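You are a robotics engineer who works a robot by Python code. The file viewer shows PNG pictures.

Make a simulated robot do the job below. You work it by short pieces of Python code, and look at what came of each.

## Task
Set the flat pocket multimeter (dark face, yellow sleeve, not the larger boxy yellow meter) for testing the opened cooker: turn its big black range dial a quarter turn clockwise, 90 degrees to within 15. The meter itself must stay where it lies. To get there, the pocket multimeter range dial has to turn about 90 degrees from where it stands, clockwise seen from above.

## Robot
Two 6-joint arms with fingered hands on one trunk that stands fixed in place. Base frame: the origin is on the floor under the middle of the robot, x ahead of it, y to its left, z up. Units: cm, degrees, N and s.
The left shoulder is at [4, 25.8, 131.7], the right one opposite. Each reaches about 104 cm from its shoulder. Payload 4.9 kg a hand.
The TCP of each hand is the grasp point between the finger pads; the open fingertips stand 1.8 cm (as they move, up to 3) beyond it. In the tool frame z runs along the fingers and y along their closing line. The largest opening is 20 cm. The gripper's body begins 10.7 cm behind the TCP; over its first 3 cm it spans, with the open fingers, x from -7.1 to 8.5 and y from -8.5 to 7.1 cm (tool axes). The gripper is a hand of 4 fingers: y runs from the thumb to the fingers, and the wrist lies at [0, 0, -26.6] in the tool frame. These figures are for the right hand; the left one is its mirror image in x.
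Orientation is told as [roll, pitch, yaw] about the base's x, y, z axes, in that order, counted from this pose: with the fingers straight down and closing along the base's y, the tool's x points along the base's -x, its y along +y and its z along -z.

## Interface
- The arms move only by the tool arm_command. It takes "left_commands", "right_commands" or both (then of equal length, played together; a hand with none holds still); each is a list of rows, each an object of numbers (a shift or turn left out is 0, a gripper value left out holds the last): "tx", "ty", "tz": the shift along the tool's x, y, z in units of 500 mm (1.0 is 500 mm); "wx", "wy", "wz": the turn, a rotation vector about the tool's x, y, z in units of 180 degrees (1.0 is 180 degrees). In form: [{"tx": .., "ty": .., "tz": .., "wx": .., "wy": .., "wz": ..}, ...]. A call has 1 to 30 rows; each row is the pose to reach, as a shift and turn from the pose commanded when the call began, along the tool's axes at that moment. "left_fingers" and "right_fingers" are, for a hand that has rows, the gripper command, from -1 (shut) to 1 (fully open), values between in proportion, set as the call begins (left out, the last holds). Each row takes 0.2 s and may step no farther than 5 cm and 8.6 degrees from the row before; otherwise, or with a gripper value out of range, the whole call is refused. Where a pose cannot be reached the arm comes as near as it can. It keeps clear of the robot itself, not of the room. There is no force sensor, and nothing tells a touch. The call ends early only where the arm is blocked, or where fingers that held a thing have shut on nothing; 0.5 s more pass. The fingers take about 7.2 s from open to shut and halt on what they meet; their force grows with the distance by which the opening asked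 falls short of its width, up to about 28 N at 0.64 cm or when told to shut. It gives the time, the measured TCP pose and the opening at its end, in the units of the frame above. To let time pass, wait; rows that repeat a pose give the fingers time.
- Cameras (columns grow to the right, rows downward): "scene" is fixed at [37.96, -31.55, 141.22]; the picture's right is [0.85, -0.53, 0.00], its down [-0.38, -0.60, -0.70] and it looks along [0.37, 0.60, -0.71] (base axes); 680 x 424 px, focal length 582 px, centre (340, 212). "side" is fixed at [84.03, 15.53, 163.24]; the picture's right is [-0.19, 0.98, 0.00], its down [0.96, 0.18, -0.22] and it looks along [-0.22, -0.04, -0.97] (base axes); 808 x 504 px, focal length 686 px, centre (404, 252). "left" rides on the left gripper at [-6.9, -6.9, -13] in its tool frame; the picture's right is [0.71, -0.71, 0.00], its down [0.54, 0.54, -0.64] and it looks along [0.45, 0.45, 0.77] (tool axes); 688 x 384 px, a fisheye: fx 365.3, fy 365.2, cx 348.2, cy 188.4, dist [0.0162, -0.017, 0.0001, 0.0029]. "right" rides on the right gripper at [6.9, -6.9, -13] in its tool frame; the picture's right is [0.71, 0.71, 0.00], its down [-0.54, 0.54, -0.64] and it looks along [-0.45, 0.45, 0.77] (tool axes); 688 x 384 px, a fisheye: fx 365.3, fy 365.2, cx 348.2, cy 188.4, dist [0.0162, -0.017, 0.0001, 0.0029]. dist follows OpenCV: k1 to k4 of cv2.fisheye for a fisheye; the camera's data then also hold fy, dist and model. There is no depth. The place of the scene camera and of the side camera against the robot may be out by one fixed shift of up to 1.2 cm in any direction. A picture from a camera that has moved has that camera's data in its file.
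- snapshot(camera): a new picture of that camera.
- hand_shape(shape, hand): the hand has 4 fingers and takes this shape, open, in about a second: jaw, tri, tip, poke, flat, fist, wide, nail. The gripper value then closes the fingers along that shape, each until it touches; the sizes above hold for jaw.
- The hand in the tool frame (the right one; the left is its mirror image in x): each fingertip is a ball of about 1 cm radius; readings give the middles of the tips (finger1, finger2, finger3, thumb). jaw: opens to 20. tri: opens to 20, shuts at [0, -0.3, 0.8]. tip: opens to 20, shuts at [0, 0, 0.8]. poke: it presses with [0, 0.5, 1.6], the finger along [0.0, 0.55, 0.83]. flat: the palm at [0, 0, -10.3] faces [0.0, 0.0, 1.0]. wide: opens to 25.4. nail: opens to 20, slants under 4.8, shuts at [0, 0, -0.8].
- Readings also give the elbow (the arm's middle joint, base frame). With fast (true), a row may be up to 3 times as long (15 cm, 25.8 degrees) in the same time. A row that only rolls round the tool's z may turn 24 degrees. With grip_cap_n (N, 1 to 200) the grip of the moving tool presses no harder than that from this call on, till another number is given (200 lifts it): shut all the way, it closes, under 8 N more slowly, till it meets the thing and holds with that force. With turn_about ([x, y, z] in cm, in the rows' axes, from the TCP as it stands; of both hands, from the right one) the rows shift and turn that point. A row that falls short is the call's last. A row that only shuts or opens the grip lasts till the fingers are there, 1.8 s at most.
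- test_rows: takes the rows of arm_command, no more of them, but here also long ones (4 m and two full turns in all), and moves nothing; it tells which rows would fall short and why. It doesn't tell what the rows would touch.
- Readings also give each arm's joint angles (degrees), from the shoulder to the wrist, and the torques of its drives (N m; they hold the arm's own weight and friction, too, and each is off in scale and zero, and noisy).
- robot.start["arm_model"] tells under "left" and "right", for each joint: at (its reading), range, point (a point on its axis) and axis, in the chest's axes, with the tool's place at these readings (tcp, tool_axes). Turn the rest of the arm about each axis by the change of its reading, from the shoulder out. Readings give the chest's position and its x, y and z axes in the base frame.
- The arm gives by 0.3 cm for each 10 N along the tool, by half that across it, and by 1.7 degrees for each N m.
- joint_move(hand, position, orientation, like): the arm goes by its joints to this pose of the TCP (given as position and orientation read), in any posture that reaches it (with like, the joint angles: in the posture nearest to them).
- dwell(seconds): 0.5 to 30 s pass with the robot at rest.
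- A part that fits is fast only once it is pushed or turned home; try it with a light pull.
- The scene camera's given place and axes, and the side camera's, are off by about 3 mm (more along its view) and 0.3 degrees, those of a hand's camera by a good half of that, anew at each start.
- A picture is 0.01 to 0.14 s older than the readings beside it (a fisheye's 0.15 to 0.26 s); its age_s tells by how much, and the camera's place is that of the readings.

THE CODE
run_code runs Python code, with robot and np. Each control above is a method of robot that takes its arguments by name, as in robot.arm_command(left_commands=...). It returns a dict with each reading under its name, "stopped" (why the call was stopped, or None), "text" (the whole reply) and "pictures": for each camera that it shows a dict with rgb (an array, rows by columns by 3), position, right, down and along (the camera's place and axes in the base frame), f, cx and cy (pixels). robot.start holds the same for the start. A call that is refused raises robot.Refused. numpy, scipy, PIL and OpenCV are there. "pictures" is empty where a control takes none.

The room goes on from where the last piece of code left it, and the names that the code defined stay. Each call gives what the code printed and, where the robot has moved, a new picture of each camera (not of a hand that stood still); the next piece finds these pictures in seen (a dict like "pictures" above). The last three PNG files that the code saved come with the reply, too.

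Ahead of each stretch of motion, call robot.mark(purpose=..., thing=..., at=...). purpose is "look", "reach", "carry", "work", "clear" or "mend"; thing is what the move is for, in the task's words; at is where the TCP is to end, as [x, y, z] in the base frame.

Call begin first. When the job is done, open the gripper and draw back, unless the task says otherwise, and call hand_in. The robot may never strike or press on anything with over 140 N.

Request:
begin()

```text
The code runs in /workdir/runs/start0.
time: 0.0
left_position: [51.54, 41.49, 100.69]
left_orientation: [-0.1, 0.0, 11.2]
left_gripper_width: 19.98
left_shape: jaw
left_fingertips: [[-10.93, 0.02, 0.8], [-0.02, 10.96, 0.85], [11.04, -0.07, 0.83], [-0.05, -10.94, 0.8]]
left_joint angles: [-33.8, 145.5, 0.0, 108.7, -57.8, 48.5, -75.6]
left_joint torques: [19.48, 8.76, 0.13, -4.55, -0.11, -0.34, -0.39]
left_elbow: [23.58, 46.69, 155.27]
right_position: [67.68, -19.49, 92.31]
right_orientation: [0.0, -0.1, 11.3]
right_gripper_width: 19.99
right_shape: jaw
right_fingertips: [[10.9, 0.01, 0.72], [-0.01, 10.81, 0.84], [-10.9, 0.03, 0.74], [-0.07, -10.99, 0.81]]
right_joint angles: [39.8, -7.1, 0.0, 74.5, 110.5, 152.0, 17.3]
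right_joint torques: [27.01, -5.51, -2.47, 8.3, -0.06, 0.03, 0.08]
right_elbow: [29.89, -21.16, 105.2]
chest position: [0.05, 0.08, 131.61]
chest axes: [[1.0, 0.0, 0.0], [0.0, 1.0, 0.0], [0.0, 0.0, 1.0]]
at 0 s; pictures: scene, right, left, side
```

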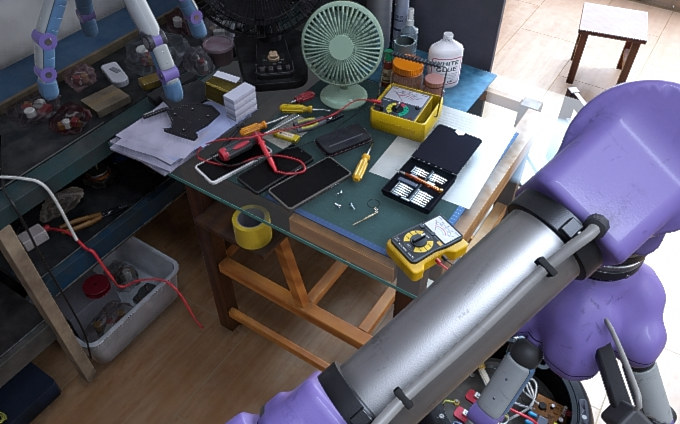

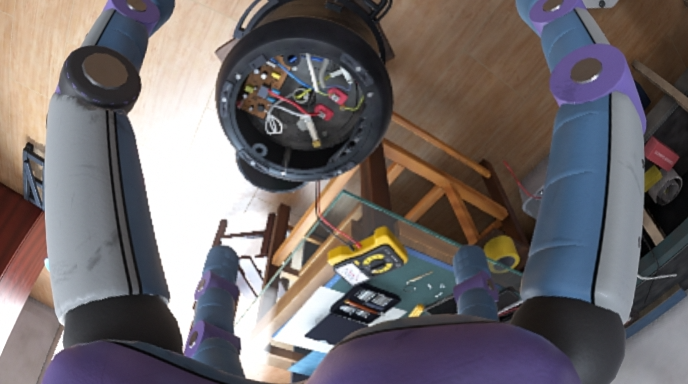

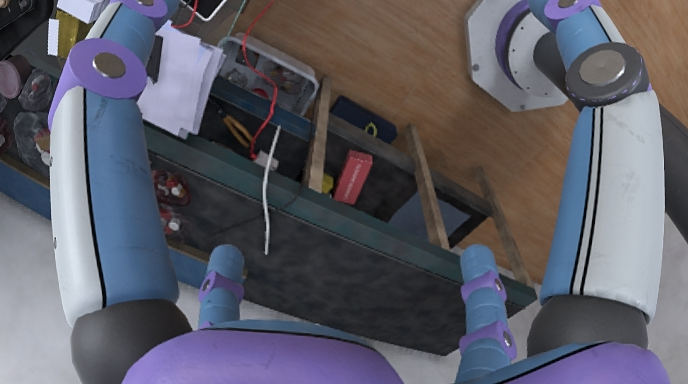

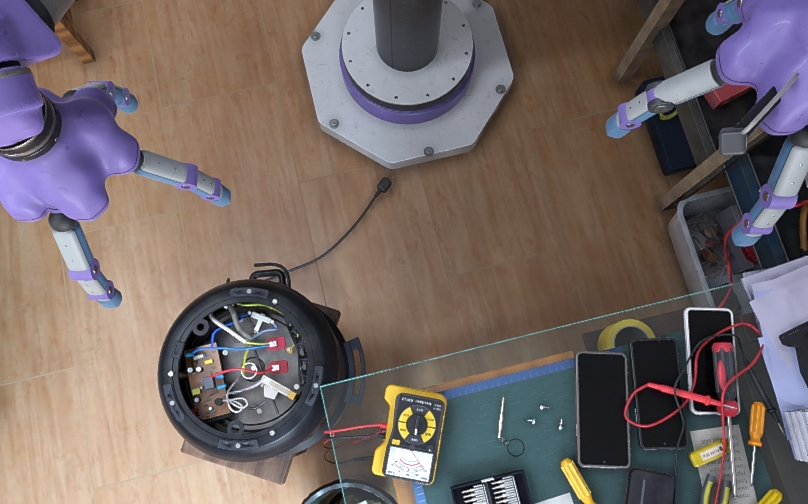

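```python
from PIL import Image
import cv2
print(robot.start.keys())
P=robot.start['pictures']
for k,v in P.items():
    print(k,{a:b for a,b in v.items() if a!='rgb'})
print(robot.start['arm_model'])
def crop(p,x0,y0,x1,y1,s,name):
    im=Image.fromarray(p['rgb']).crop((x0,y0,x1,y1)).resize(((x1-x0)*s,(y1-y0)*s),Image.BICUBIC); im.save(name)
crop(P['side'],360,375,470,495,8,'a.png')
crop(P['scene'],375,200,485,295,9,'b.png')
crop(P['right'],315,215,425,300,9,'c.png')
```

```text
dict_keys(['stopped', 'text', 'time', 'left_position', 'left_orientation', 'left_gripper_width', 'left_shape', 'left_fingertips', 'left_joint angles', 'left_joint torques', 'left_elbow', 'right_position', 'right_orientation', 'right_gripper_width', 'right_shape', 'right_fingertips', 'right_joint angles', 'right_joint torques', 'right_elbow', 'chest position', 'chest axes', 'pictures', 'arm_model'])
scene {'position': array([ 37.96, -31.55, 141.22]), 'right': array([ 0.8468, -0.5319,  0.    ]), 'down': array([-0.378 , -0.6019, -0.7035]), 'along': array([ 0.3742,  0.5957, -0.7107]), 'f': 582.5, 'cx': 340.0, 'cy': 212.0, 'age_s': 0.015}
right {'position': array([ 62.47, -27.62, 105.19]), 'right': array([-0.8309,  0.5563,  0.0013]), 'down': array([0.4263, 0.6352, 0.6441]), 'along': array([ 0.3574,  0.5357, -0.7651]), 'f': 365.3, 'cx': 348.2, 'cy': 188.4, 'fy': 365.2, 'dist': array([ 0.0162, -0.017 ,  0.0001,  0.0029]), 'model': 'fisheye', 'age_s': 0.251}
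left {'position': array([ 59.81,  36.13, 113.66]), 'right': array([-5.548e-01, -8.320e-01,  6.000e-04]), 'down': array([-0.6369,  0.4252,  0.643 ]), 'along': array([-0.5352,  0.3564, -0.7658]), 'f': 365.3, 'cx': 348.2, 'cy': 188.4, 'fy': 365.2, 'dist': array([ 0.0162, -0.017 ,  0.0001,  0.0029]), 'model': 'fisheye', 'age_s': 0.216}
side {'position': array([ 84.03,  15.53, 163.24]), 'right': array([-0.1863,  0.9825,  0.    ]), 'down': array([ 0.9575,  0.1815, -0.2242]), 'along': array([-0.2203, -0.0418, -0.9745]), 'f': 685.5, 'cx': 404.0, 'cy': 252.0, 'age_s': 0.037}
{'left': {'at': [-33.78, 145.49, 0.0, 108.73, -57.77, 48.55, -75.55], 'range': [[-66.0, 170.0], [-23.0, 147.0], [0.0, 0.0], [2.0, 144.0], [-164.0, 164.0], [-164.0, 164.0], [-172.0, 172.0]], 'point': [[4.0, 18.17, 0.0], [4.0, 25.81, 0.0], [9.13, 32.15, 7.67], [23.82, 46.95, 23.74], [34.26, 46.4, 15.77], [51.58, 41.47, -4.42], [51.58, 41.47, -9.92]], 'axis': [[0.0, -1.0, 0.0], [0.8312, 0.0, -0.556], [0.0, 0.0, 0.0], [-0.315, 0.824, -0.471], [-0.6401, 0.1819, 0.7464], [0.0476, 0.8646, 0.5002], [-0.0002, 0.0, 1.0]], 'slides': [False, False, False, False, False, False, False], 'tcp': [51.58, 41.47, -30.99], 'tool_axes': [[-0.9806, -0.1958, -0.0001], [-0.1958, 0.9806, 0.0], [0.0002, 0.0, -1.0]]}, 'right': {'at': [39.8, -7.12, 0.0, 74.48, 110.53, 152.03, 17.32], 'range': [[-66.0, 170.0], [-23.0, 147.0], [0.0, 0.0], [2.0, 144.0], [-164.0, 164.0], [-164.0, 164.0], [-172.0, 172.0]], 'point': [[4.0, -18.17, 0.0], [4.0, -25.81, 0.0], [11.11, -24.42, -8.53], [30.22, -21.19, -26.35], [43.14, -20.37, -24.06], [67.76, -19.48, -12.9], [67.77, -19.47, -18.4]], 'axis': [[0.0, -1.0, 0.0], [-0.7683, 0.0, -0.6401], [0.0, 0.0, 0.0], [0.0793, -0.9923, -0.0952], [0.9102, 0.0332, 0.4128], [0.7608, 0.4147, -0.4992], [0.0008, 0.0009, -1.0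]], 'slides': [False, False, False, False, False, False, False], 'tcp': [67.78, -19.45, -39.47], 'tool_axes': [[-0.9807, -0.1954, -0.0009], [-0.1954, 0.9807, 0.0007], [0.0008, 0.0009, -1.0]]}}
at 0 s; pictures: a.png, b.png, c.png
```

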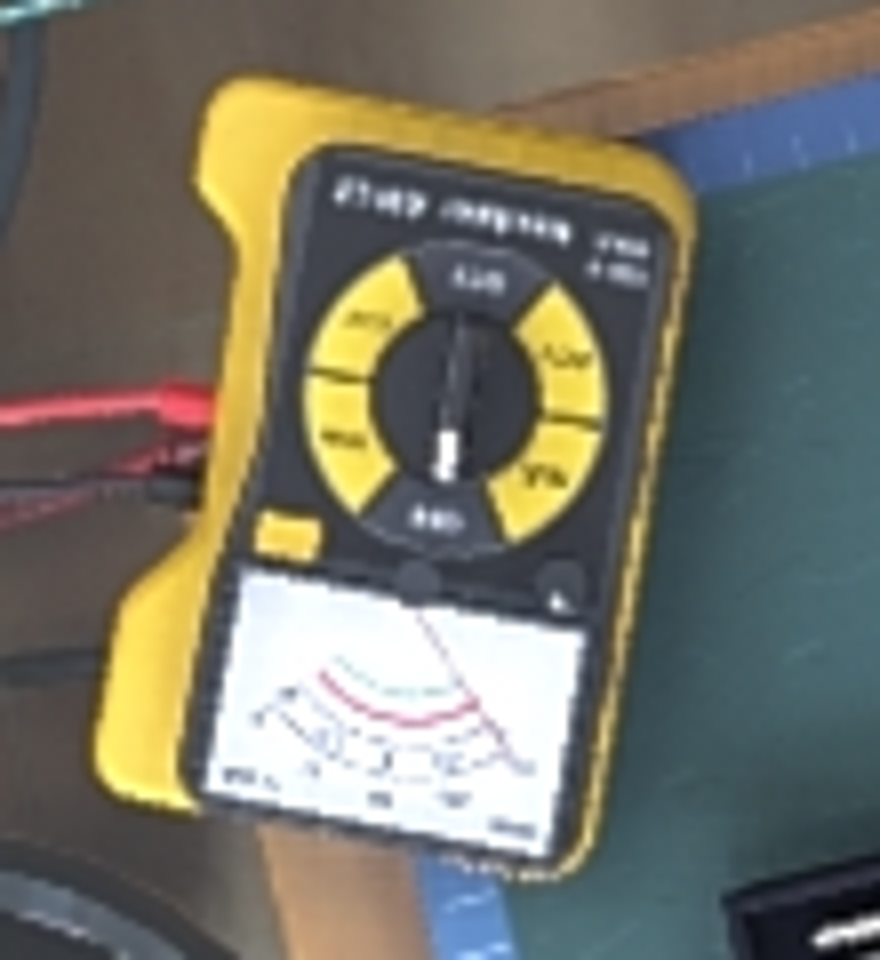

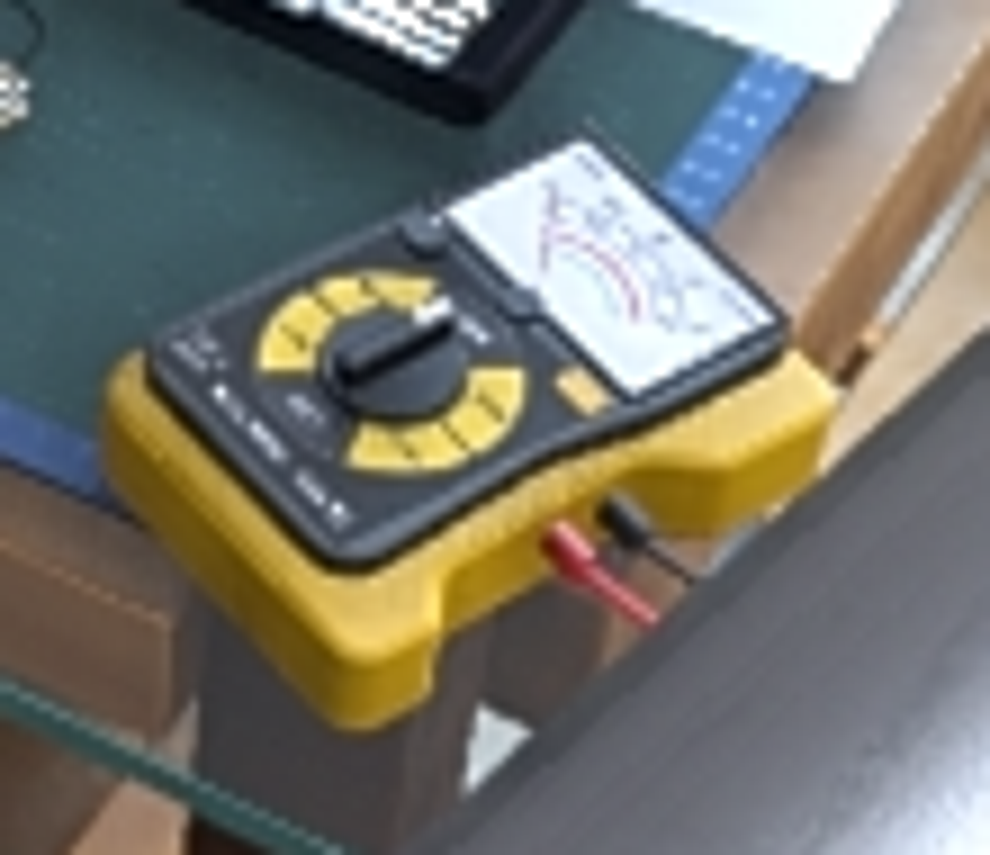

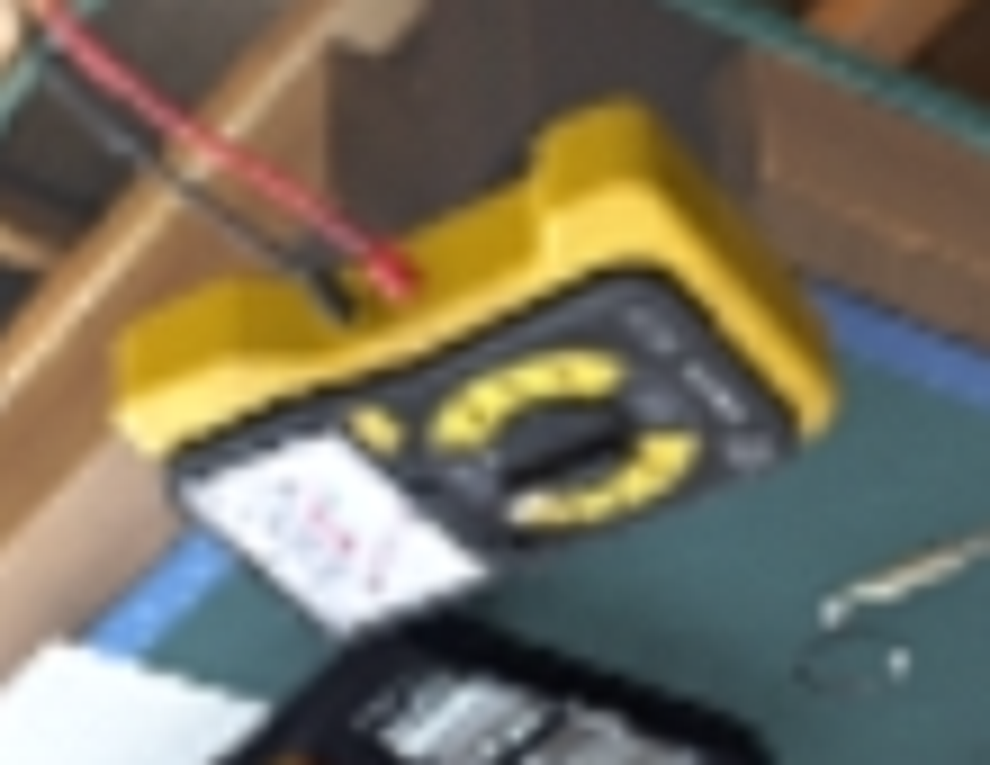

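```python
def ray(p,u,v):
    if p.get('model')=='fisheye':
        K=np.array([[p['f'],0,p['cx']],[0,p['fy'],p['cy']],[0,0,1]])
        x,y=cv2.fisheye.undistortPoints(np.array([[[u,v]]],float),K,np.array(p['dist'],float))[0,0]
    else:
        x=(u-p['cx'])/p['f'];y=(v-p['cy'])/p['f']
    d=x*np.array(p['right'])+y*np.array(p['down'])+np.array(p['along'])
    return np.array(p['position'],float),d/np.linalg.norm(d)
def proj(p,X):
    d=np.array(X,float)-p['position']
    c=np.array([d@p['right'],d@p['down'],d@p['along']])
    if p.get('model')=='fisheye':
        r=np.hypot(c[0],c[1]);th=np.arctan2(r,c[2]);k=p['dist']
        td=th*(1+k[0]*th**2+k[1]*th**4+k[2]*th**6+k[3]*th**8)
        return np.array([p['cx']+p['f']*td*c[0]/r,p['cy']+p['fy']*td*c[1]/r])
    return np.array([p['cx']+p['f']*c[0]/c[2],p['cy']+p['f']*c[1]/c[2]])
def tri(rs):
    A=np.zeros((3,3));b=np.zeros(3)
    for o,d in rs:
        M=np.eye(3)-np.outer(d,d);A+=M;b+=M@o
    X=np.linalg.solve(A,b)
    return X,[round(float(np.linalg.norm(np.cross(X-o,d))),2) for o,d in rs]
def onz(p,u,v,z):
    o,d=ray(p,u,v);return o+d*(z-o[2])/d[2]
np.set_printoptions(precision=2,suppress=True)
S=lambda x,y:(360+x/8,375+y/8)
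C=lambda x,y:(375+x/9,200+y/9)
Rr=lambda x,y:(315+x/9,215+y/9)
feat={'white':((447,455),(433,311),(524,508)),
'ybtn':((288,537),(582,391),(377,428)),
'disp_nr':((243,568),(632,395),(330,436)),
'disp_nl':((585,630),(446,212),(487,572)),
'disp_fl':((550,858),(583,141),(342,634)),
'disp_fr':((204,793),(769,322),(185,494)),
'ringc':((456,400),(391,371),(565,440)),
'redplug':((212,405),(552,535),(402,290))}
for k,(a,b,c) in feat.items():
    rs=[ray(P['side'],*S(*a)),ray(P['scene'],*C(*b)),ray(P['right'],*Rr(*c))]
    print(k,tri(rs[:2]),tri(rs),tri([rs[0],rs[2]]))
```

```text
white (array([86.33, 17.91, 67.33]), [0.37, 0.37]) (array([86.75, 17.84, 66.83]), [0.23, 0.74, 0.71]) (array([86.94, 17.49, 66.84]), [0.37, 0.37])
ybtn (array([88.2 , 15.52, 66.2 ]), [0.37, 0.37]) (array([88.61, 15.43, 65.64]), [0.21, 0.73, 0.68]) (array([88.79, 15.09, 65.6 ]), [0.33, 0.33])
disp_nr (array([88.85, 14.85, 66.33]), [0.36, 0.36]) (array([89.24, 14.75, 65.92]), [0.19, 0.71, 0.68]) (array([89.42, 14.42, 65.95]), [0.34, 0.34])
disp_nl (array([88.83, 20.69, 66.21]), [0.27, 0.27]) (array([89.26, 20.64, 65.7 ]), [0.23, 0.64, 0.7]) (array([89.41, 20.34, 65.66]), [0.41, 0.41])
disp_fl (array([92.53, 20.83, 66.08]), [0.35, 0.35]) (array([92.93, 20.76, 65.69]), [0.19, 0.69, 0.66]) (array([93.1 , 20.44, 65.71]), [0.33, 0.33])
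disp_fr (array([92.51, 14.97, 66.14]), [0.46, 0.46]) (array([92.86, 14.88, 65.75]), [0.23, 0.76, 0.58]) (array([93.06, 14.53, 65.76]), [0.22, 0.22])
ringc (array([85.45, 17.91, 66.14]), [0.36, 0.36]) (array([85.84, 17.86, 65.59]), [0.22, 0.7, 0.65]) (array([86.01, 17.52, 65.56]), [0.33, 0.33])
redplug (array([86.33, 13.81, 64.84]), [0.39, 0.39]) (array([86.78, 13.7 , 64.23]), [0.24, 0.8, 0.77]) (array([86.97, 13.32, 64.19]), [0.4, 0.4])
at 0 s; pictures: none, as the robot has not moved
```

```python
from scipy.spatial.transform import Rotation as Rot
from scipy.optimize import least_squares, minimize
AM=robot.start['arm_model'];CH=np.array(robot.start['chest position'])
def fk(side,q,full=False):
    m=AM[side];R=np.eye(3);t=np.zeros(3);pts=[]
    for i in range(7):
        a=np.array(m['axis'][i],float);p=np.array(m['point'][i],float)
        pts.append(R@p+t+CH)
        if np.linalg.norm(a)<1e-6: continue
        Ri=Rot.from_rotvec(a/np.linalg.norm(a)*np.radians(q[i]-m['at'][i])).as_matrix()
        t=t+R@(p-Ri@p);R=R@Ri
    pos=R@np.array(m['tcp'])+t+CH; Rt=R@np.array(m['tool_axes']).T
    return (pos,Rt,pts) if full else (pos,Rt)
for side in ['left','right']:
  for e in [2,5,10,15,20,25,30,40]:
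    q=list(AM[side]['at']);q[3]=e
    pos,Rt,pts=fk(side,q,True)
    print(side,e,np.linalg.norm(pts[5]-pts[1]),np.linalg.norm(pos-pts[5]))
for side in ['left','right']:
    m=AM[side];ax=np.array(m['axis'])
    print([np.degrees(np.arccos(ax[i]@ax[j])) for i,j in [(0,1),(1,3),(3,4),(4,5),(5,6)]])
print(np.linalg.norm(np.array([85.8,17.8,66.8])-CH-[4,25.81,0]))
print(robot.start['text'])
```

```text
left 2 77.20582460265979 26.569999999999993
left 5 77.31564254662513 26.569999999999997
left 10 77.3810192877245 26.57000000000001
left 15 77.29924573186197 26.57
left 20 77.07047801321586 26.569999999999993
left 25 76.69515293969886 26.569999999999986
left 30 76.17398718980863 26.569999999999997
left 40 74.69839132125709 26.570000000000014
right 2 77.19625187992895 26.570024463669572
right 5 77.30622923063422 26.570024463669576
right 10 77.37188548366818 26.570024463669572
right 15 77.2904082678355 26.570024463669583
right 20 77.06195314977963 26.57002446366959
right 25 76.68695633565783 26.570024463669583
right 30 76.16613386899458 26.570024463669576
right 40 74.69126693832382 26.57002446366958
[np.float64(90.0), np.float64(89.99724980258232), np.float64(90.00213713257634), np.float64(59.989992214284534), np.float64(59.98739714429025)]
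[np.float64(90.0), np.float64(89.9993508388181), np.float64(90.00367036763812), np.float64(59.988193802270146), np.float64(59.98796684803228)]
104.63673685661266
time: 0.0
left_position: [51.54, 41.49, 100.69]
left_orientation: [-0.1, 0.0, 11.2]
left_gripper_width: 19.98
left_shape: jaw
left_fingertips: [[-10.93, 0.02, 0.8], [-0.02, 10.96, 0.85], [11.04, -0.07, 0.83], [-0.05, -10.94, 0.8]]
left_joint angles: [-33.8, 145.5, 0.0, 108.7, -57.8, 48.5, -75.6]
left_joint torques: [19.48, 8.76, 0.13, -4.55, -0.11, -0.34, -0.39]
left_elbow: [23.58, 46.69, 155.27]
right_position: [67.68, -19.49, 92.31]
right_orientation: [0.0, -0.1, 11.3]
right_gripper_width: 19.99
right_shape: jaw
right_fingertips: [[10.9, 0.01, 0.72], [-0.01, 10.81, 0.84], [-10.9, 0.03, 0.74], [-0.07, -10.99, 0.81]]
right_joint angles: [39.8, -7.1, 0.0, 74.5, 110.5, 152.0, 17.3]
right_joint torques: [27.01, -5.51, -2.47, 8.3, -0.06, 0.03, 0.08]
right_elbow: [29.89, -21.16, 105.2]
chest position: [0.05, 0.08, 131.61]
chest axes: [[1.0, 0.0, 0.0], [0.0, 1.0, 0.0], [0.0, 0.0, 1.0]]
at 0 s; pictures: none, as the robot has not moved
```

```python
SH=CH+np.array([4,25.81,0])
R0=np.array([[-1,0,0],[0,1,0],[0,0,-1]],float).T
def R2rpy(R): return Rot.from_matrix(R@R0.T).as_euler('xyz',degrees=True)
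def rpy2R(o): return Rot.from_euler('xyz',o,degrees=True).as_matrix()@R0
print(rpy2R(robot.start['left_orientation']).T)
rng=np.array(AM['left']['range']);idx=[0,1,3,4,5,6]
def ik(pos,R,n=40,q0=None):
    sols=[];rs=np.random.RandomState(0)
    def f(x):
        q=np.zeros(7);q[idx]=x;p,Rq=fk('left',q)
        return np.r_[p-pos,30*Rot.from_matrix(Rq@R.T).as_rotvec()]
    for k in range(n if q0 is None else 1):
        x0=rs.uniform(rng[idx,0],rng[idx,1]) if q0 is None else np.array(q0)[idx]
        r=least_squares(f,x0,bounds=(rng[idx,0],rng[idx,1]),max_nfev=80)
        if r.cost<1e-4 and not any(np.abs(r.x-s[idx]).max()<1 for s in sols):
            q=np.zeros(7);q[idx]=r.x;sols.append(q)
    return sols
def hand_R(tipw,tipt,elev,az,roll):
    # wrist->tip direction given by elev/az; palm on the upper side, rolled toward +y
    d=np.array([np.cos(np.radians(elev))*np.cos(np.radians(az)),np.cos(np.radians(elev))*np.sin(np.radians(az)),-np.sin(np.radians(elev))])
    up=np.array([0,0,1.])-d*d[2];up/=np.linalg.norm(up)
    up=Rot.from_rotvec(-d*np.radians(roll)).apply(up)
    dt=np.array(tipt)-[0,0,-26.57];dt/=np.linalg.norm(dt)
    ut=np.array([0,0,1.])-dt*dt[2];ut/=np.linalg.norm(ut)
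    R=np.c_[d,up,np.cross(d,up)]@np.c_[dt,ut,np.cross(dt,ut)].T
    return tipw-R@np.array(tipt),R
tipw=np.array([84.5,17.7,67.3])
for name,tipt in [('f2',[0,11,.8]),('f3',[11,0,.8]),('f1',[-11,0,.8]),('th',[0,-11,.8])]:
  for elev in [45,55]:
    pos,R=hand_R(tipw,tipt,elev,-8,20)
    W=pos-26.57*R[:,2]
    print(name,elev,pos,R2rpy(R),round(np.linalg.norm(W-SH),2))
    for s in ik(pos,R,12): print('    ',s)
# surroundings
print('glass corner',tri([ray(P['side'],322,386),ray(P['right'],343,192)]))
print('paper corner',tri([ray(P['side'],741,281),ray(P['scene'],110,147)]))
for n,uv in [('green fan base',(343,97)),('black fan base',(275,75)),('bench',(100,100))]: print(n,onz(P['scene'],*uv,64))
crop(P['scene'],0,0,340,212,4,'a.png');crop(P['side'],588,0,808,270,4,'b.png');crop(P['side'],0,60,250,320,4,'c.png')
```

```text
[[-0.98 -0.19 -0.  ]
 [-0.19  0.98 -0.  ]
 [ 0.   -0.   -1.  ]]
f2 45 [88.1  20.62 77.31] [-65.11  14.    96.43] 74.1
     [  31.63   -4.42    0.     43.22  -19.92  -11.07 -141.94]
     [ 31.63  -4.4    0.    43.2  154.55  11.06  32.5 ]
f2 55 [89.77 20.38 76.61] [-55.24  11.31  98.6 ] 75.52
     [  39.69   -4.65    0.     34.95  -10.27  -22.26 -146.49]
     [ 39.69  -4.64   0.    34.93 158.51  22.24  22.27]
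f3 45 [88.1  20.62 77.31] [-30.64 -61.67  33.97] 74.1
     [ 31.63  -4.42   0.    43.22 -19.91 -11.07 128.05]
     [ 31.63  -4.41   0.    43.21 154.56  11.06 -57.51]
f3 55 [89.77 20.38 76.61] [-19.34 -53.67  24.39] 75.52
     [ 39.69  -4.66   0.    34.95 -10.27 -22.26 123.51]
     [ 39.7   -4.64   0.    34.93 158.51  22.24 -67.74]
f1 45 [88.1  20.62 77.31] [  30.64   61.67 -146.03] 74.1
     [ 31.63  -4.42   0.    43.21 -19.92 -11.07 -51.94]
f1 55 [89.77 20.38 76.61] [  19.34   53.67 -155.61] 75.52
     [ 39.69  -4.66   0.    34.95 -10.27 -22.26 -56.49]
th 45 [88.1  20.62 77.31] [ 65.11 -14.   -83.57] 74.1
     [ 31.63  -4.42   0.    43.22 -19.91 -11.07  38.05]
th 55 [89.77 20.38 76.61] [ 55.24 -11.31 -81.4 ] 75.52
     [ 39.69  -4.66   0.    34.95 -10.27 -22.26  33.5 ]
glass corner (array([83.33,  2.98, 62.01]), [0.44, 0.44])
paper corner (array([52.21, 61.76, 69.46]), [6.27, 6.27])
green fan base [99.16 64.57 64.  ]
black fan base [90.16 81.27 64.  ]
bench [51.11 93.33 64.  ]
at 0 s; pictures: a.png, b.png, c.png
```

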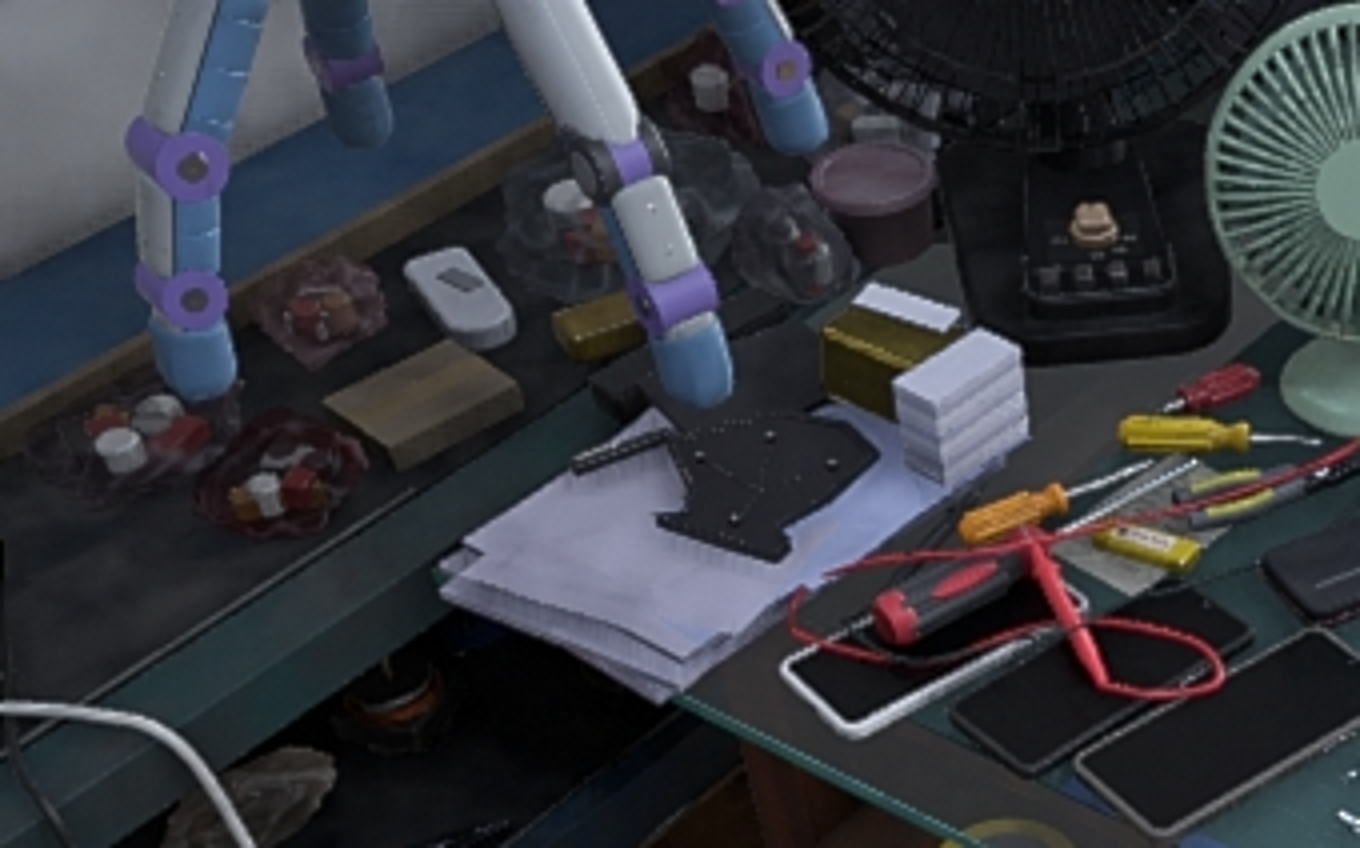

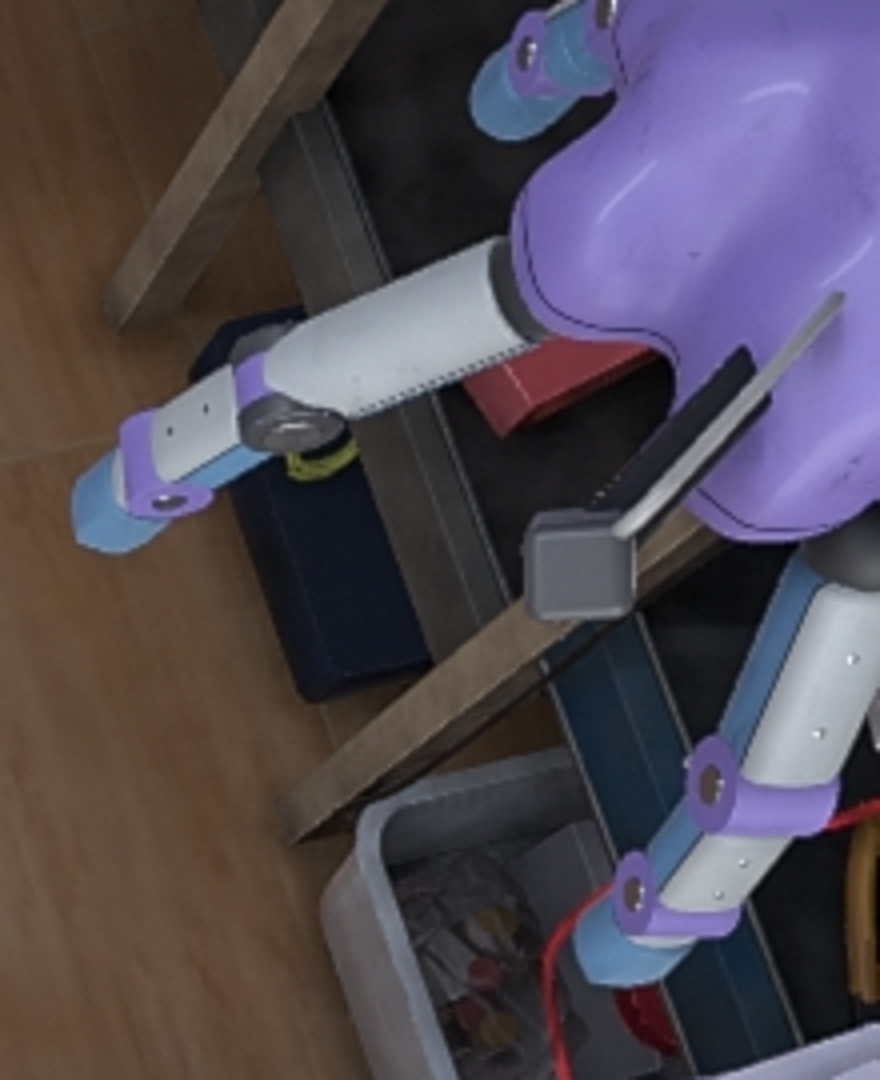

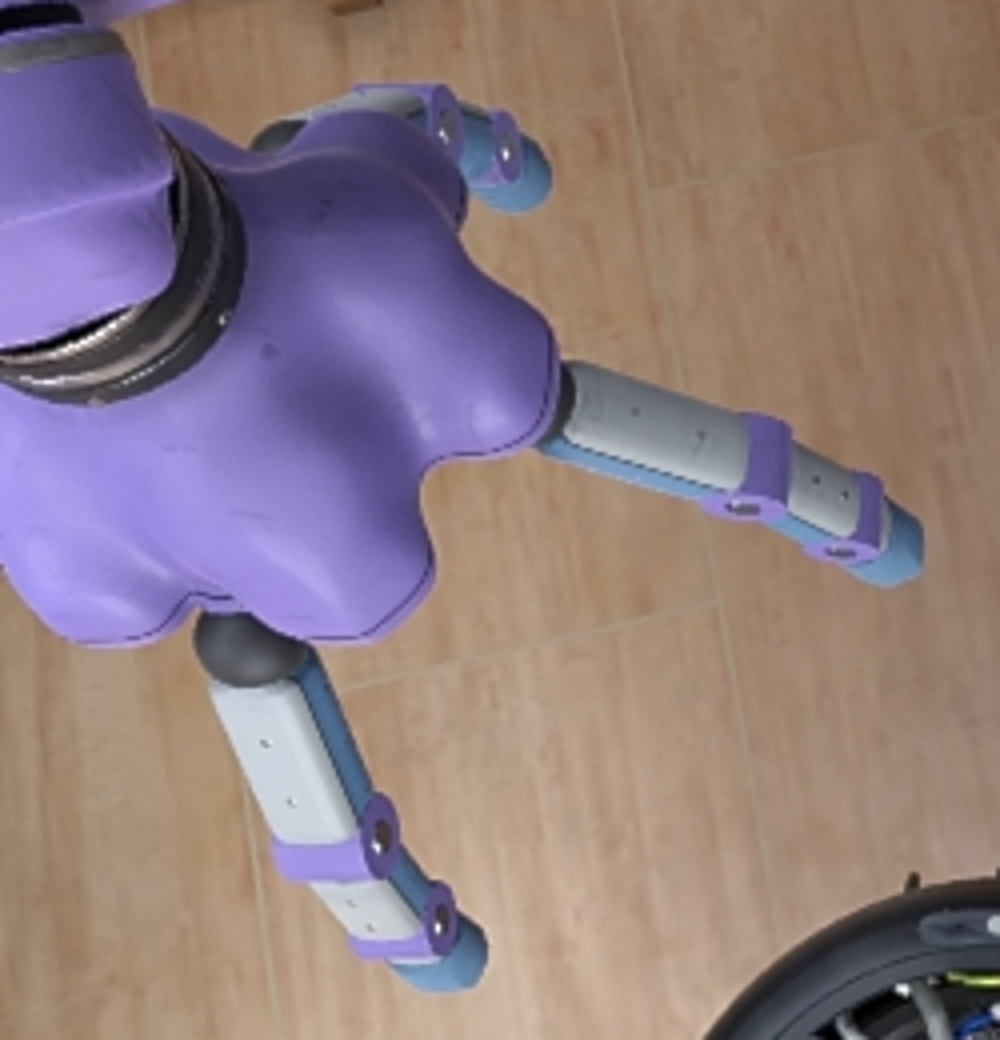

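```python
def tips(r,side='left'):
    R=rpy2R(r[side+'_orientation']);return np.array(r[side+'_position'])+np.array(r[side+'_fingertips'])@R.T
for side in ['left','right']:
    for t in tips(robot.start,side): print(side,t,'side',proj(P['side'],t),'scene',proj(P['scene'],t))
print('seen side: L',(588+517/4,93/4),(588+118/4,505/4),(588+625/4,938/4),' R',(512/4,60+172/4),(883/4,60+545/4),(447/4,60+950/4))
print('seen scene',(196/4,360/4),(360/4,115/4),(697/4,370/4),(795/4,122/4))
def rows_to(cur_p,cur_R,poses):
    out=[]
    for p,R in poses:
        t=cur_R.T@(np.array(p)-cur_p)/50;w=Rot.from_matrix(cur_R.T@R).as_rotvec()/np.pi
        out.append(dict(tx=float(t[0]),ty=float(t[1]),tz=float(t[2]),wx=float(w[0]),wy=float(w[1]),wz=float(w[2])))
    return out
p0=np.array(robot.start['left_position']);Rs=rpy2R(robot.start['left_orientation'])
for name,tipt in [('f2',[0,11,.8]),('f3',[11,0,.8])]:
    pos,R=hand_R(tipw+[-1,-1.5,5],tipt,56,-8,20)
    print(name,pos,R2rpy(R),np.degrees(Rot.from_matrix(Rs.T@R).magnitude()))
    print(robot.test_rows(left_commands=rows_to(p0,Rs,[(pos,R)]))['text'])
    for s in ik(pos,R,16):
        print('  sol',s)
        for u in np.linspace(0,1,9):
            q=np.array(AM['left']['at'])*(1-u)+s*u;p,Rq,pts=fk('left',q,True)
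            print('     ',p,Rq[:,2],'wrist',pts[5],'elbow',pts[3])
```

```text
left [62.26 43.63 99.89] side [736.13 235.82] scene [204.17  34.55]
left [49.43 52.24 99.82] side [833.31 128.35] scene [97.22 33.36]
left [40.72 39.28 99.86] side [710.11  28.29] scene [56.6  95.07]
left [53.71 30.77 99.91] side [612.59 129.96] scene [180.6  96.1]
right [ 56.99 -21.62  91.57] side [125.21 105.21] scene [470.56 474.23]
right [65.57 -8.89 91.47] side [216.23 197.06] scene [451.48 319.47]
right [ 78.36 -17.32  91.59] side [108.55 296.25] scene [603.69 321.64]
right [ 69.9  -30.25  91.5 ] side [ 16.59 199.39] scene [659.48 480.12]
seen side: L (717.25, 23.25) (617.5, 126.25) (744.25, 234.5)  R (128.0, 103.0) (220.75, 196.25) (111.75, 297.5)
seen scene (49.0, 90.0) (90.0, 28.75) (174.25, 92.5) (198.75, 30.5)
f2 [88.93 18.86 81.52] [-54.26  11.03  98.79] 104.90305949207091
left hand would fall short: row 1 (row 1: joint 2 at its end (1 is at the shoulder); short by 45.4 cm and 100.0 degrees; another posture of the arm reaches the last pose)
left fingertips at the last pose, as now bent (base frame): [[88.0, 29.6, 78.9], [83.6, 16.3, 72.3], [91.3, 8.3, 83.1], [95.7, 21.6, 89.8]]
  sol [  34.73   -6.52    0.     50.77   -4.27  -35.98 -147.39]
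      [ 51.63  41.55 100.62] [ 0.  0. -1.] wrist [ 51.63  41.55 127.19] elbow [ 23.87  47.03 155.35]
      [ 61.95  45.66 107.47] [ 0.41 -0.24 -0.88] wrist [ 51.14  52.1  130.87] elbow [ 16.47  55.89 150.29]
      [ 68.66  53.97 114.42] [ 0.75 -0.29 -0.59] wrist [ 48.67  61.79 130.07] elbow [ 10.4   61.48 141.42]
      [ 71.51  64.23 117.27] [ 0.95 -0.16 -0.27] wrist [ 46.3   68.55 124.47] elbow [  7.15  63.19 130.18]
      [ 72.46  72.44 113.43] [ 0.99  0.07 -0.07] wrist [ 46.03  70.49 115.26] elbow [  7.43  60.84 118.56]
      [ 74.39  74.07 103.51] [ 0.95  0.29 -0.06] wrist [ 49.02  66.32 104.99] elbow [ 11.01  54.68 108.68]
      [78.97 65.73 91.43] [ 0.9   0.38 -0.2 ] wrist [54.99 55.63 96.82] elbow [ 16.79  45.38 102.27]
      [85.11 46.56 82.64] [ 0.87  0.28 -0.41] wrist [62.05 39.11 93.55] elbow [ 23.05  33.96 100.35]
      [88.93 18.86 81.52] [ 0.82  0.01 -0.57] wrist [67.16 18.5  96.75] elbow [ 27.86  21.65 103.  ]
  sol [ 34.73  -6.51   0.    50.75 157.3   35.96  14.16]
      [ 51.63  41.55 100.62] [ 0.  0. -1.] wrist [ 51.63  41.55 127.19] elbow [ 23.87  47.03 155.35]
      [ 59.19  39.28 109.04] [ 0.3  -0.48 -0.82] wrist [ 51.14  52.11 130.87] elbow [ 16.47  55.89 150.29]
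      [ 66.29  43.89 121.41] [ 0.66 -0.67 -0.33] wrist [ 48.68  61.8  130.07] elbow [ 10.4   61.48 141.42]
      [ 69.11  56.5  130.79] [ 0.86 -0.45  0.24] wrist [ 46.3   68.57 124.46] elbow [  7.15  63.19 130.18]
      [ 68.33  71.79 129.64] [0.84 0.05 0.54] wrist [ 46.03  70.5  115.26] elbow [  7.43  60.84 118.57]
      [ 68.47  80.51 116.22] [0.73 0.53 0.42] wrist [ 49.02  66.32 104.98] elbow [ 11.01  54.68 108.68]
      [73.4  74.78 96.97] [0.69 0.72 0.01] wrist [54.99 55.63 96.81] elbow [ 16.79  45.39 102.27]
      [82.18 52.58 82.64] [ 0.76  0.51 -0.41] wrist [62.06 39.1  93.55] elbow [ 23.06  33.96 100.35]
      [88.93 18.86 81.52] [ 0.82  0.01 -0.57] wrist [67.17 18.5  96.76] elbow [ 27.87  21.66 103.  ]
f3 [88.93 18.86 81.52] [-18.45 -52.82  23.68] 55.08859608536865
left hand would fall short: row 1 (row 1: joint 2 at its end (1 is at the shoulder); short by 46.6 cm and 54.0 degrees; another posture of the arm reaches the last pose)
left fingertips at the last pose, as now bent (base frame): [[95.7, 21.6, 89.8], [88.0, 29.6, 78.9], [83.6, 16.3, 72.3], [91.3, 8.3, 83.1]]
  sol [ 34.73  -6.53   0.    50.77  -4.27 -35.98 122.61]
      [ 51.63  41.55 100.62] [ 0.  0. -1.] wrist [ 51.63  41.55 127.19] elbow [ 23.87  47.03 155.35]
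      [ 61.95  45.66 107.47] [ 0.41 -0.24 -0.88] wrist [ 51.14  52.1  130.87] elbow [ 16.47  55.89 150.29]
      [ 68.67  53.96 114.42] [ 0.75 -0.29 -0.59] wrist [ 48.67  61.8  130.07] elbow [ 10.4   61.48 141.42]
      [ 71.51  64.23 117.28] [ 0.95 -0.16 -0.27] wrist [ 46.3   68.55 124.47] elbow [  7.15  63.19 130.17]
      [ 72.46  72.45 113.44] [ 0.99  0.07 -0.07] wrist [ 46.03  70.49 115.27] elbow [  7.43  60.84 118.56]
      [ 74.39  74.08 103.52] [ 0.95  0.29 -0.06] wrist [ 49.02  66.32 105.  ] elbow [ 11.01  54.68 108.67]
      [78.97 65.74 91.43] [ 0.9   0.38 -0.2 ] wrist [54.99 55.63 96.82] elbow [ 16.8   45.38 102.27]
      [85.11 46.56 82.64] [ 0.87  0.28 -0.41] wrist [62.06 39.1  93.56] elbow [ 23.06  33.95 100.35]
      [88.93 18.86 81.52] [ 0.82  0.01 -0.57] wrist [67.17 18.5  96.76] elbow [ 27.86  21.65 103.01]
  sol [ 34.73  -6.51   0.    50.75 157.3   35.96 -75.84]
      [ 51.63  41.55 100.62] [ 0.  0. -1.] wrist [ 51.63  41.55 127.19] elbow [ 23.87  47.03 155.35]
      [ 59.19  39.28 109.04] [ 0.3  -0.48 -0.82] wrist [ 51.14  52.11 130.87] elbow [ 16.47  55.89 150.29]
      [ 66.29  43.89 121.41] [ 0.66 -0.67 -0.33] wrist [ 48.68  61.8  130.07] elbow [ 10.4   61.48 141.42]
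      [ 69.11  56.5  130.79] [ 0.86 -0.45  0.24] wrist [ 46.3   68.57 124.46] elbow [  7.15  63.19 130.18]
      [ 68.33  71.79 129.64] [0.84 0.05 0.54] wrist [ 46.03  70.51 115.26] elbow [  7.43  60.84 118.56]
      [ 68.47  80.51 116.23] [0.73 0.53 0.42] wrist [ 49.02  66.32 104.98] elbow [ 11.02  54.68 108.68]
      [73.4  74.78 96.97] [0.69 0.72 0.01] wrist [54.99 55.63 96.81] elbow [ 16.8   45.38 102.27]
      [82.18 52.58 82.64] [ 0.76  0.51 -0.41] wrist [62.06 39.1  93.55] elbow [ 23.06  33.96 100.36]
      [88.93 18.86 81.52] [ 0.82  0.01 -0.57] wrist [67.17 18.5  96.76] elbow [ 27.87  21.66 103.01]
at 0 s; pictures: scene, side
```

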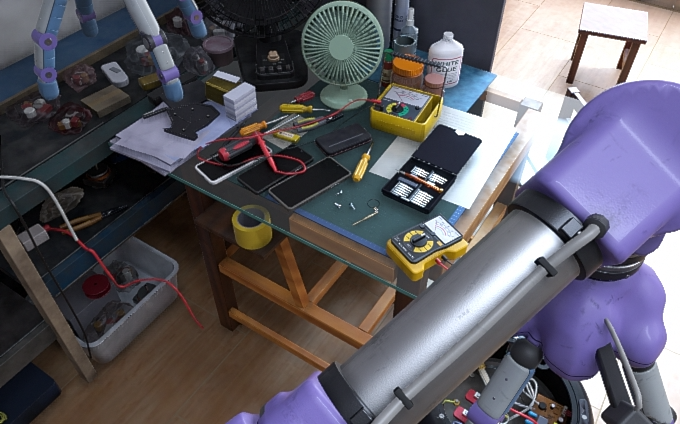

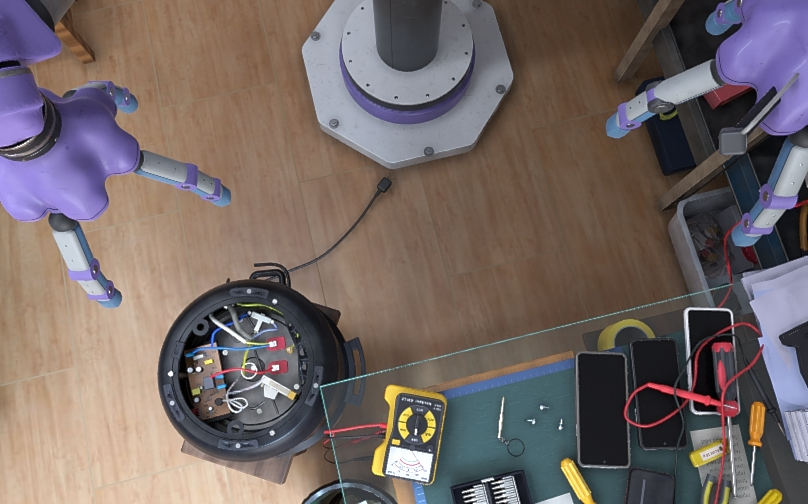

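```python
q0=np.array(AM['left']['at']);TT=np.array([0,11,.8])
pg,Rg=hand_R(tipw+[-1.5,-1.5,5],TT,56,-8,20)
qg=ik(pg,Rg,q0=[34,-6,0,50,-4,-36,-147])[0];print(qg)
TIPS=np.array([[-11,0,.8],[0,11,.8],[11,0,.8],[0,-11,.8]])
def seg(qm,n=13):
    ps=[];Rs_=[]
    for u in np.linspace(0,1,n):
        p,R=fk('left',q0*(1-u)+qm*u);ps.append(p);Rs_.append(R)
    ps=np.array(ps);a,b=ps[0],ps[-1]
    t=np.clip((ps-a)@(b-a)/max((b-a)@(b-a),1e-6),0,1)
    dev=np.linalg.norm(ps-(a+t[:,None]*(b-a)),axis=1).max()
    dev2=np.linalg.norm(ps-(a+np.linspace(0,1,n)[:,None]*(b-a)),axis=1).max()
    sink=min(a[2],b[2])-ps[:,2].min()
    L=np.linalg.norm(np.diff(ps,axis=0),axis=1).sum()
    A=sum(np.degrees(Rot.from_matrix(Rs_[i].T@Rs_[i+1]).magnitude()) for i in range(n-1))
    return ps,Rs_,dev,dev2,sink,L,A
def cost(x):
    qm=np.zeros(7);qm[idx]=x
    ps,Rs_,dev,dev2,sink,L,A=seg(qm,9)
    L2=np.linalg.norm(pg-ps[-1]);A2=np.degrees(Rot.from_matrix(Rs_[-1].T@Rg).magnitude())
    return L+L2+0.15*(A+A2)+5*max(0,dev2-16)**2+5*max(0,sink-3)**2+2*max(0,98-ps[-1][2])**2
best=None
for x0 in [[0,40,110,-4,-36,-120],[-20,55,115,-30,-25,-100],[-10,30,110,10,-25,-140]]:
    r=minimize(cost,x0,method='L-BFGS-B',bounds=[(-60,160),(-15,55),(20,135),(-150,150),(-120,-22),(-160,160)],options=dict(maxiter=60))
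    print(r.fun,r.x)
    if best is None or r.fun<best.fun: best=r
qm=np.zeros(7);qm[idx]=best.x
ps,Rs_,*st=seg(qm);print(st)
for p,R in zip(ps,Rs_):
    T=p+TIPS@R.T;print(p,R[:,2],'tips max',T.max(0),'minz',T[:,2].min().round(1))
# bench and wall from the left camera
for n,uv in [('bench front',(150,140)),('bench front end',(535,295)),('bench back end',(445,355)),('bench back',(0,200))]:
    print(n,onz(P['left'],*uv,62))
print(tri([ray(P['left'],326,78),ray(P['scene'],93,380),ray(P['side'],664,207)]))
```

```text
[  33.59   -6.62    0.     52.57   -3.89  -36.73 -147.57]
74.89513096216992 [ -28.31   55.    125.19   -4.62  -22.   -107.75]
74.89513096119691 [ -28.31   55.    125.19   -4.62  -22.   -107.75]
74.89513096158271 [ -28.31   55.    125.19   -4.62  -22.   -107.75]
[np.float64(3.247870567078202), np.float64(5.823458253189751), np.float64(0.06427902636012561), np.float64(16.485425786248836), np.float64(109.37241257425183)]
[ 51.63  41.55 100.62] [ 0.  0. -1.] tips max [62.42 52.34 99.82] minz 99.8
[51.76 39.43 99.11] [ 0.07 -0.16 -0.98] tips max [ 62.53  49.86 100.25] minz 96.4
[52.22 37.35 98.22] [ 0.16 -0.31 -0.94] tips max [ 62.9   47.13 101.2 ] minz 93.7
[52.96 35.5  97.88] [ 0.26 -0.43 -0.87] tips max [ 63.45  44.4  102.52] minz 91.9
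[53.88 34.02 97.97] [ 0.37 -0.51 -0.78] tips max [ 64.04  41.89 104.05] minz 90.6
[54.9  33.   98.35] [ 0.47 -0.56 -0.68] tips max [ 64.56  39.74 105.65] minz 90.0
[55.9  32.46 98.86] [ 0.58 -0.58 -0.58] tips max [ 64.9   38.67 107.15] minz 89.6
[56.79 32.37 99.34] [ 0.67 -0.56 -0.48] tips max [ 64.97  39.64 108.42] minz 89.5
[57.49 32.65 99.67] [ 0.76 -0.51 -0.4 ] tips max [ 64.7   40.92 109.32] minz 89.4
[57.94 33.17 99.73] [ 0.83 -0.45 -0.33] tips max [ 64.08  42.31 109.79] minz 89.1
[58.12 33.78 99.47] [ 0.88 -0.37 -0.29] tips max [ 63.11  43.61 109.76] minz 88.7
[58.   34.31 98.86] [ 0.92 -0.28 -0.27] tips max [ 61.81  44.63 109.23] minz 88.1
[57.61 34.6  97.94] [ 0.94 -0.2  -0.27] tips max [ 61.53  45.2  108.24] minz 87.2
bench front [53.46 83.92 62.  ]
bench front end [-39.62  37.64  62.  ]
bench back end [-58.76  74.3   62.  ]
bench back [ 74.7  144.25  62.  ]
(array([23.45, 69.68, -1.61]), [0.67, 0.17, 0.61])
at 0 s; pictures: none, as the robot has not moved
```

```python
r=minimize(cost,[-20,35,115,-5,-36,-110],method='L-BFGS-B',bounds=[(-60,160),(-15,38),(20,120),(-150,150),(-120,-34),(-160,160)],options=dict(maxiter=60))
qm=np.zeros(7);qm[idx]=r.x;print(r.fun,qm)
ps,Rs_,*st=seg(qm);print(st)
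for p,R in zip(ps,Rs_):
    T=p+TIPS@R.T;print(p,R[:,2],'tips max',T.max(0),'minz',T[:,2].min().round(1))
def interp(pa,Ra,pb,Rb,n,ease=True):
    rv=Rot.from_matrix(Ra.T@Rb).as_rotvec();out=[]
    for i in range(1,n+1):
        u=i/n
        if ease:u=0.35*u+0.65*u*u*(3-2*u)
        out.append((pa+(pb-pa)*u,Ra@Rot.from_rotvec(rv*u).as_matrix()))
    return out
pm,Rm=fk('left',qm);q=qm
for p,R in interp(pm,Rm,pg,Rg,14):
    q=ik(p,R,q0=q)[0];print(p,q,p+R@TT,fk('left',q,True)[2][3])
# occlusion check at the working pose
def handpts(p,R):
    o=[]
    for a in [[-1,0],[0,1],[1,0],[0,-1]]:
        a=np.array(a,float)
        ch=[np.r_[a*6,-10.7],np.r_[a*9.8,-4.3],np.r_[a*11,.8]]
        for s,e in zip(ch[:-1],ch[1:]):
            for u in np.linspace(0,1,10):o.append((p+R@(s+(e-s)*u),1.2))
    o+=[(p+R@np.array([0,0,-14]),6.9),(p+R@np.array([0,0,-23]),5.5),(p+R@np.array([-7.4,-7.4,-14]),1.8)]
    return o
ims=[]
for roll in [10,20,28]:
    p,R=hand_R(tipw+[0,-1.5,0],TT,56,-8,roll);row=[]
    for c,box in [('side',(280,280,560,504)),('scene',(280,80,560,304))]:
        im=P[c]['rgb'].copy()
        for X,rad in handpts(p,R):
            uv=proj(P[c],X);cv2.circle(im,tuple(int(v) for v in uv),int(rad*P[c]['f']/((X-P[c]['position'])@P[c]['along'])),(150,100,220),-1)
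        row.append(im[box[1]:box[3],box[0]:box[2]])
    ims.append(np.vstack(row))
Image.fromarray(np.hstack(ims)).resize((1680,896)).save('a.png')
```

```text
79.21015840405937 [ -13.78    1.63    0.    120.    -16.88  -34.   -145.53]
[np.float64(4.668991769840195), np.float64(4.771948202977037), np.float64(0.0), np.float64(21.274052103079367), np.float64(139.0764890155029)]
[ 51.63  41.55 100.62] [ 0.  0. -1.] tips max [62.42 52.34 99.82] minz 99.8
[52.65 39.91 99.35] [ 0.12 -0.21 -0.97] tips max [ 63.48  50.26 101.1 ] minz 96.0
[54.09 38.25 98.88] [ 0.27 -0.38 -0.88] tips max [ 64.78  47.75 102.89] minz 93.5
[55.8  36.88 99.11] [ 0.42 -0.5  -0.76] tips max [ 66.04  45.3  104.97] minz 92.0
[57.58 35.99 99.81] [ 0.58 -0.56 -0.6 ] tips max [ 67.02  43.31 107.11] minz 91.6
[ 59.25  35.66 100.72] [ 0.71 -0.55 -0.43] tips max [ 67.55  41.95 109.07] minz 91.7
[ 60.68  35.8  101.53] [ 0.83 -0.49 -0.28] tips max [ 67.53  43.05 110.65] minz 92.0
[ 61.76  36.23 102.01] [ 0.91 -0.38 -0.15] tips max [ 66.98  44.8  111.7 ] minz 92.1
[ 62.48  36.64 101.99] [ 0.97 -0.24 -0.07] tips max [ 66.02  46.28 112.12] minz 91.7
[ 62.88  36.72 101.41] [ 0.99 -0.1  -0.03] tips max [ 64.8   47.1  111.91] minz 90.9
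[ 63.03  36.14 100.38] [ 1.    0.04 -0.04] tips max [ 64.31  46.94 111.12] minz 89.6
[63.05 34.63 99.11] [ 0.99  0.14 -0.09] tips max [ 65.31  45.59 109.92] minz 88.1
[63.02 32.04 97.91] [ 0.96  0.21 -0.18] tips max [ 66.11  42.96 108.59] minz 86.9
[63.9  31.59 97.34] [ -12.36    0.69    0.    118.55  -15.54  -34.54 -147.01] [62.6  31.38 86.39] [-0.74 26.34 94.46]
[65.21 30.91 96.5 ] [ -10.24   -0.55    0.    116.3   -13.82  -35.39 -148.77] [63.68 30.55 85.58] [ 0.64 25.54 94.31]
[66.88 30.04 95.42] [  -7.55   -1.88    0.    113.31  -12.05  -36.48 -150.36] [65.06 29.49 84.55] [ 2.4  24.67 94.21]
[68.84 29.02 94.16] [  -4.39   -3.15    0.    109.61  -10.43  -37.71 -151.48] [66.68 28.26 83.37] [ 4.46 23.84 94.21]
[71.01 27.9  92.75] [  -0.85   -4.23    0.    105.24   -9.04  -38.96 -152.03] [68.48 26.89 82.07] [ 6.77 23.14 94.35]
[73.33 26.69 91.26] [   2.97   -5.1     0.    100.25   -7.86  -40.08 -152.05] [70.4  25.44 80.7 ] [ 9.25 22.58 94.66]
[75.73 25.45 89.71] [   7.02   -5.73    0.     94.7    -6.87  -40.95 -151.66] [72.38 23.95 79.31] [11.84 22.16 95.16]
[78.12 24.21 88.17] [  11.22   -6.17    0.     88.67   -6.01  -41.47 -151.01] [74.37 22.47 77.95] [14.49 21.88 95.86]
[80.44 23.   86.67] [  15.51   -6.44    0.     82.25   -5.28  -41.55 -150.24] [76.3  21.05 76.64] [17.12 21.71 96.75]
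[82.62 21.88 85.27] [  19.78   -6.59    0.     75.58   -4.69  -41.18 -149.48] [78.12 19.72 75.44] [19.68 21.61 97.83]
[84.58 20.86 84.01] [  23.93   -6.65    0.     68.89   -4.24  -40.36 -148.79] [79.76 18.52 74.37] [22.08 21.57 99.06]
[86.25 19.99 82.93] [  27.8    -6.66    0.     62.47   -3.97  -39.19 -148.24] [81.16 17.51 73.47] [ 24.24  21.57 100.35]
[87.56 19.31 82.09] [  31.14   -6.64    0.     56.8    -3.87  -37.88 -147.83] [82.26 16.73 72.77] [ 26.02  21.58 101.58]
[88.43 18.86 81.52] [  33.59   -6.62    0.     52.57   -3.89  -36.73 -147.57] [83.  16.2 72.3] [ 27.29  21.59 102.54]
at 0 s; pictures: a.png
```

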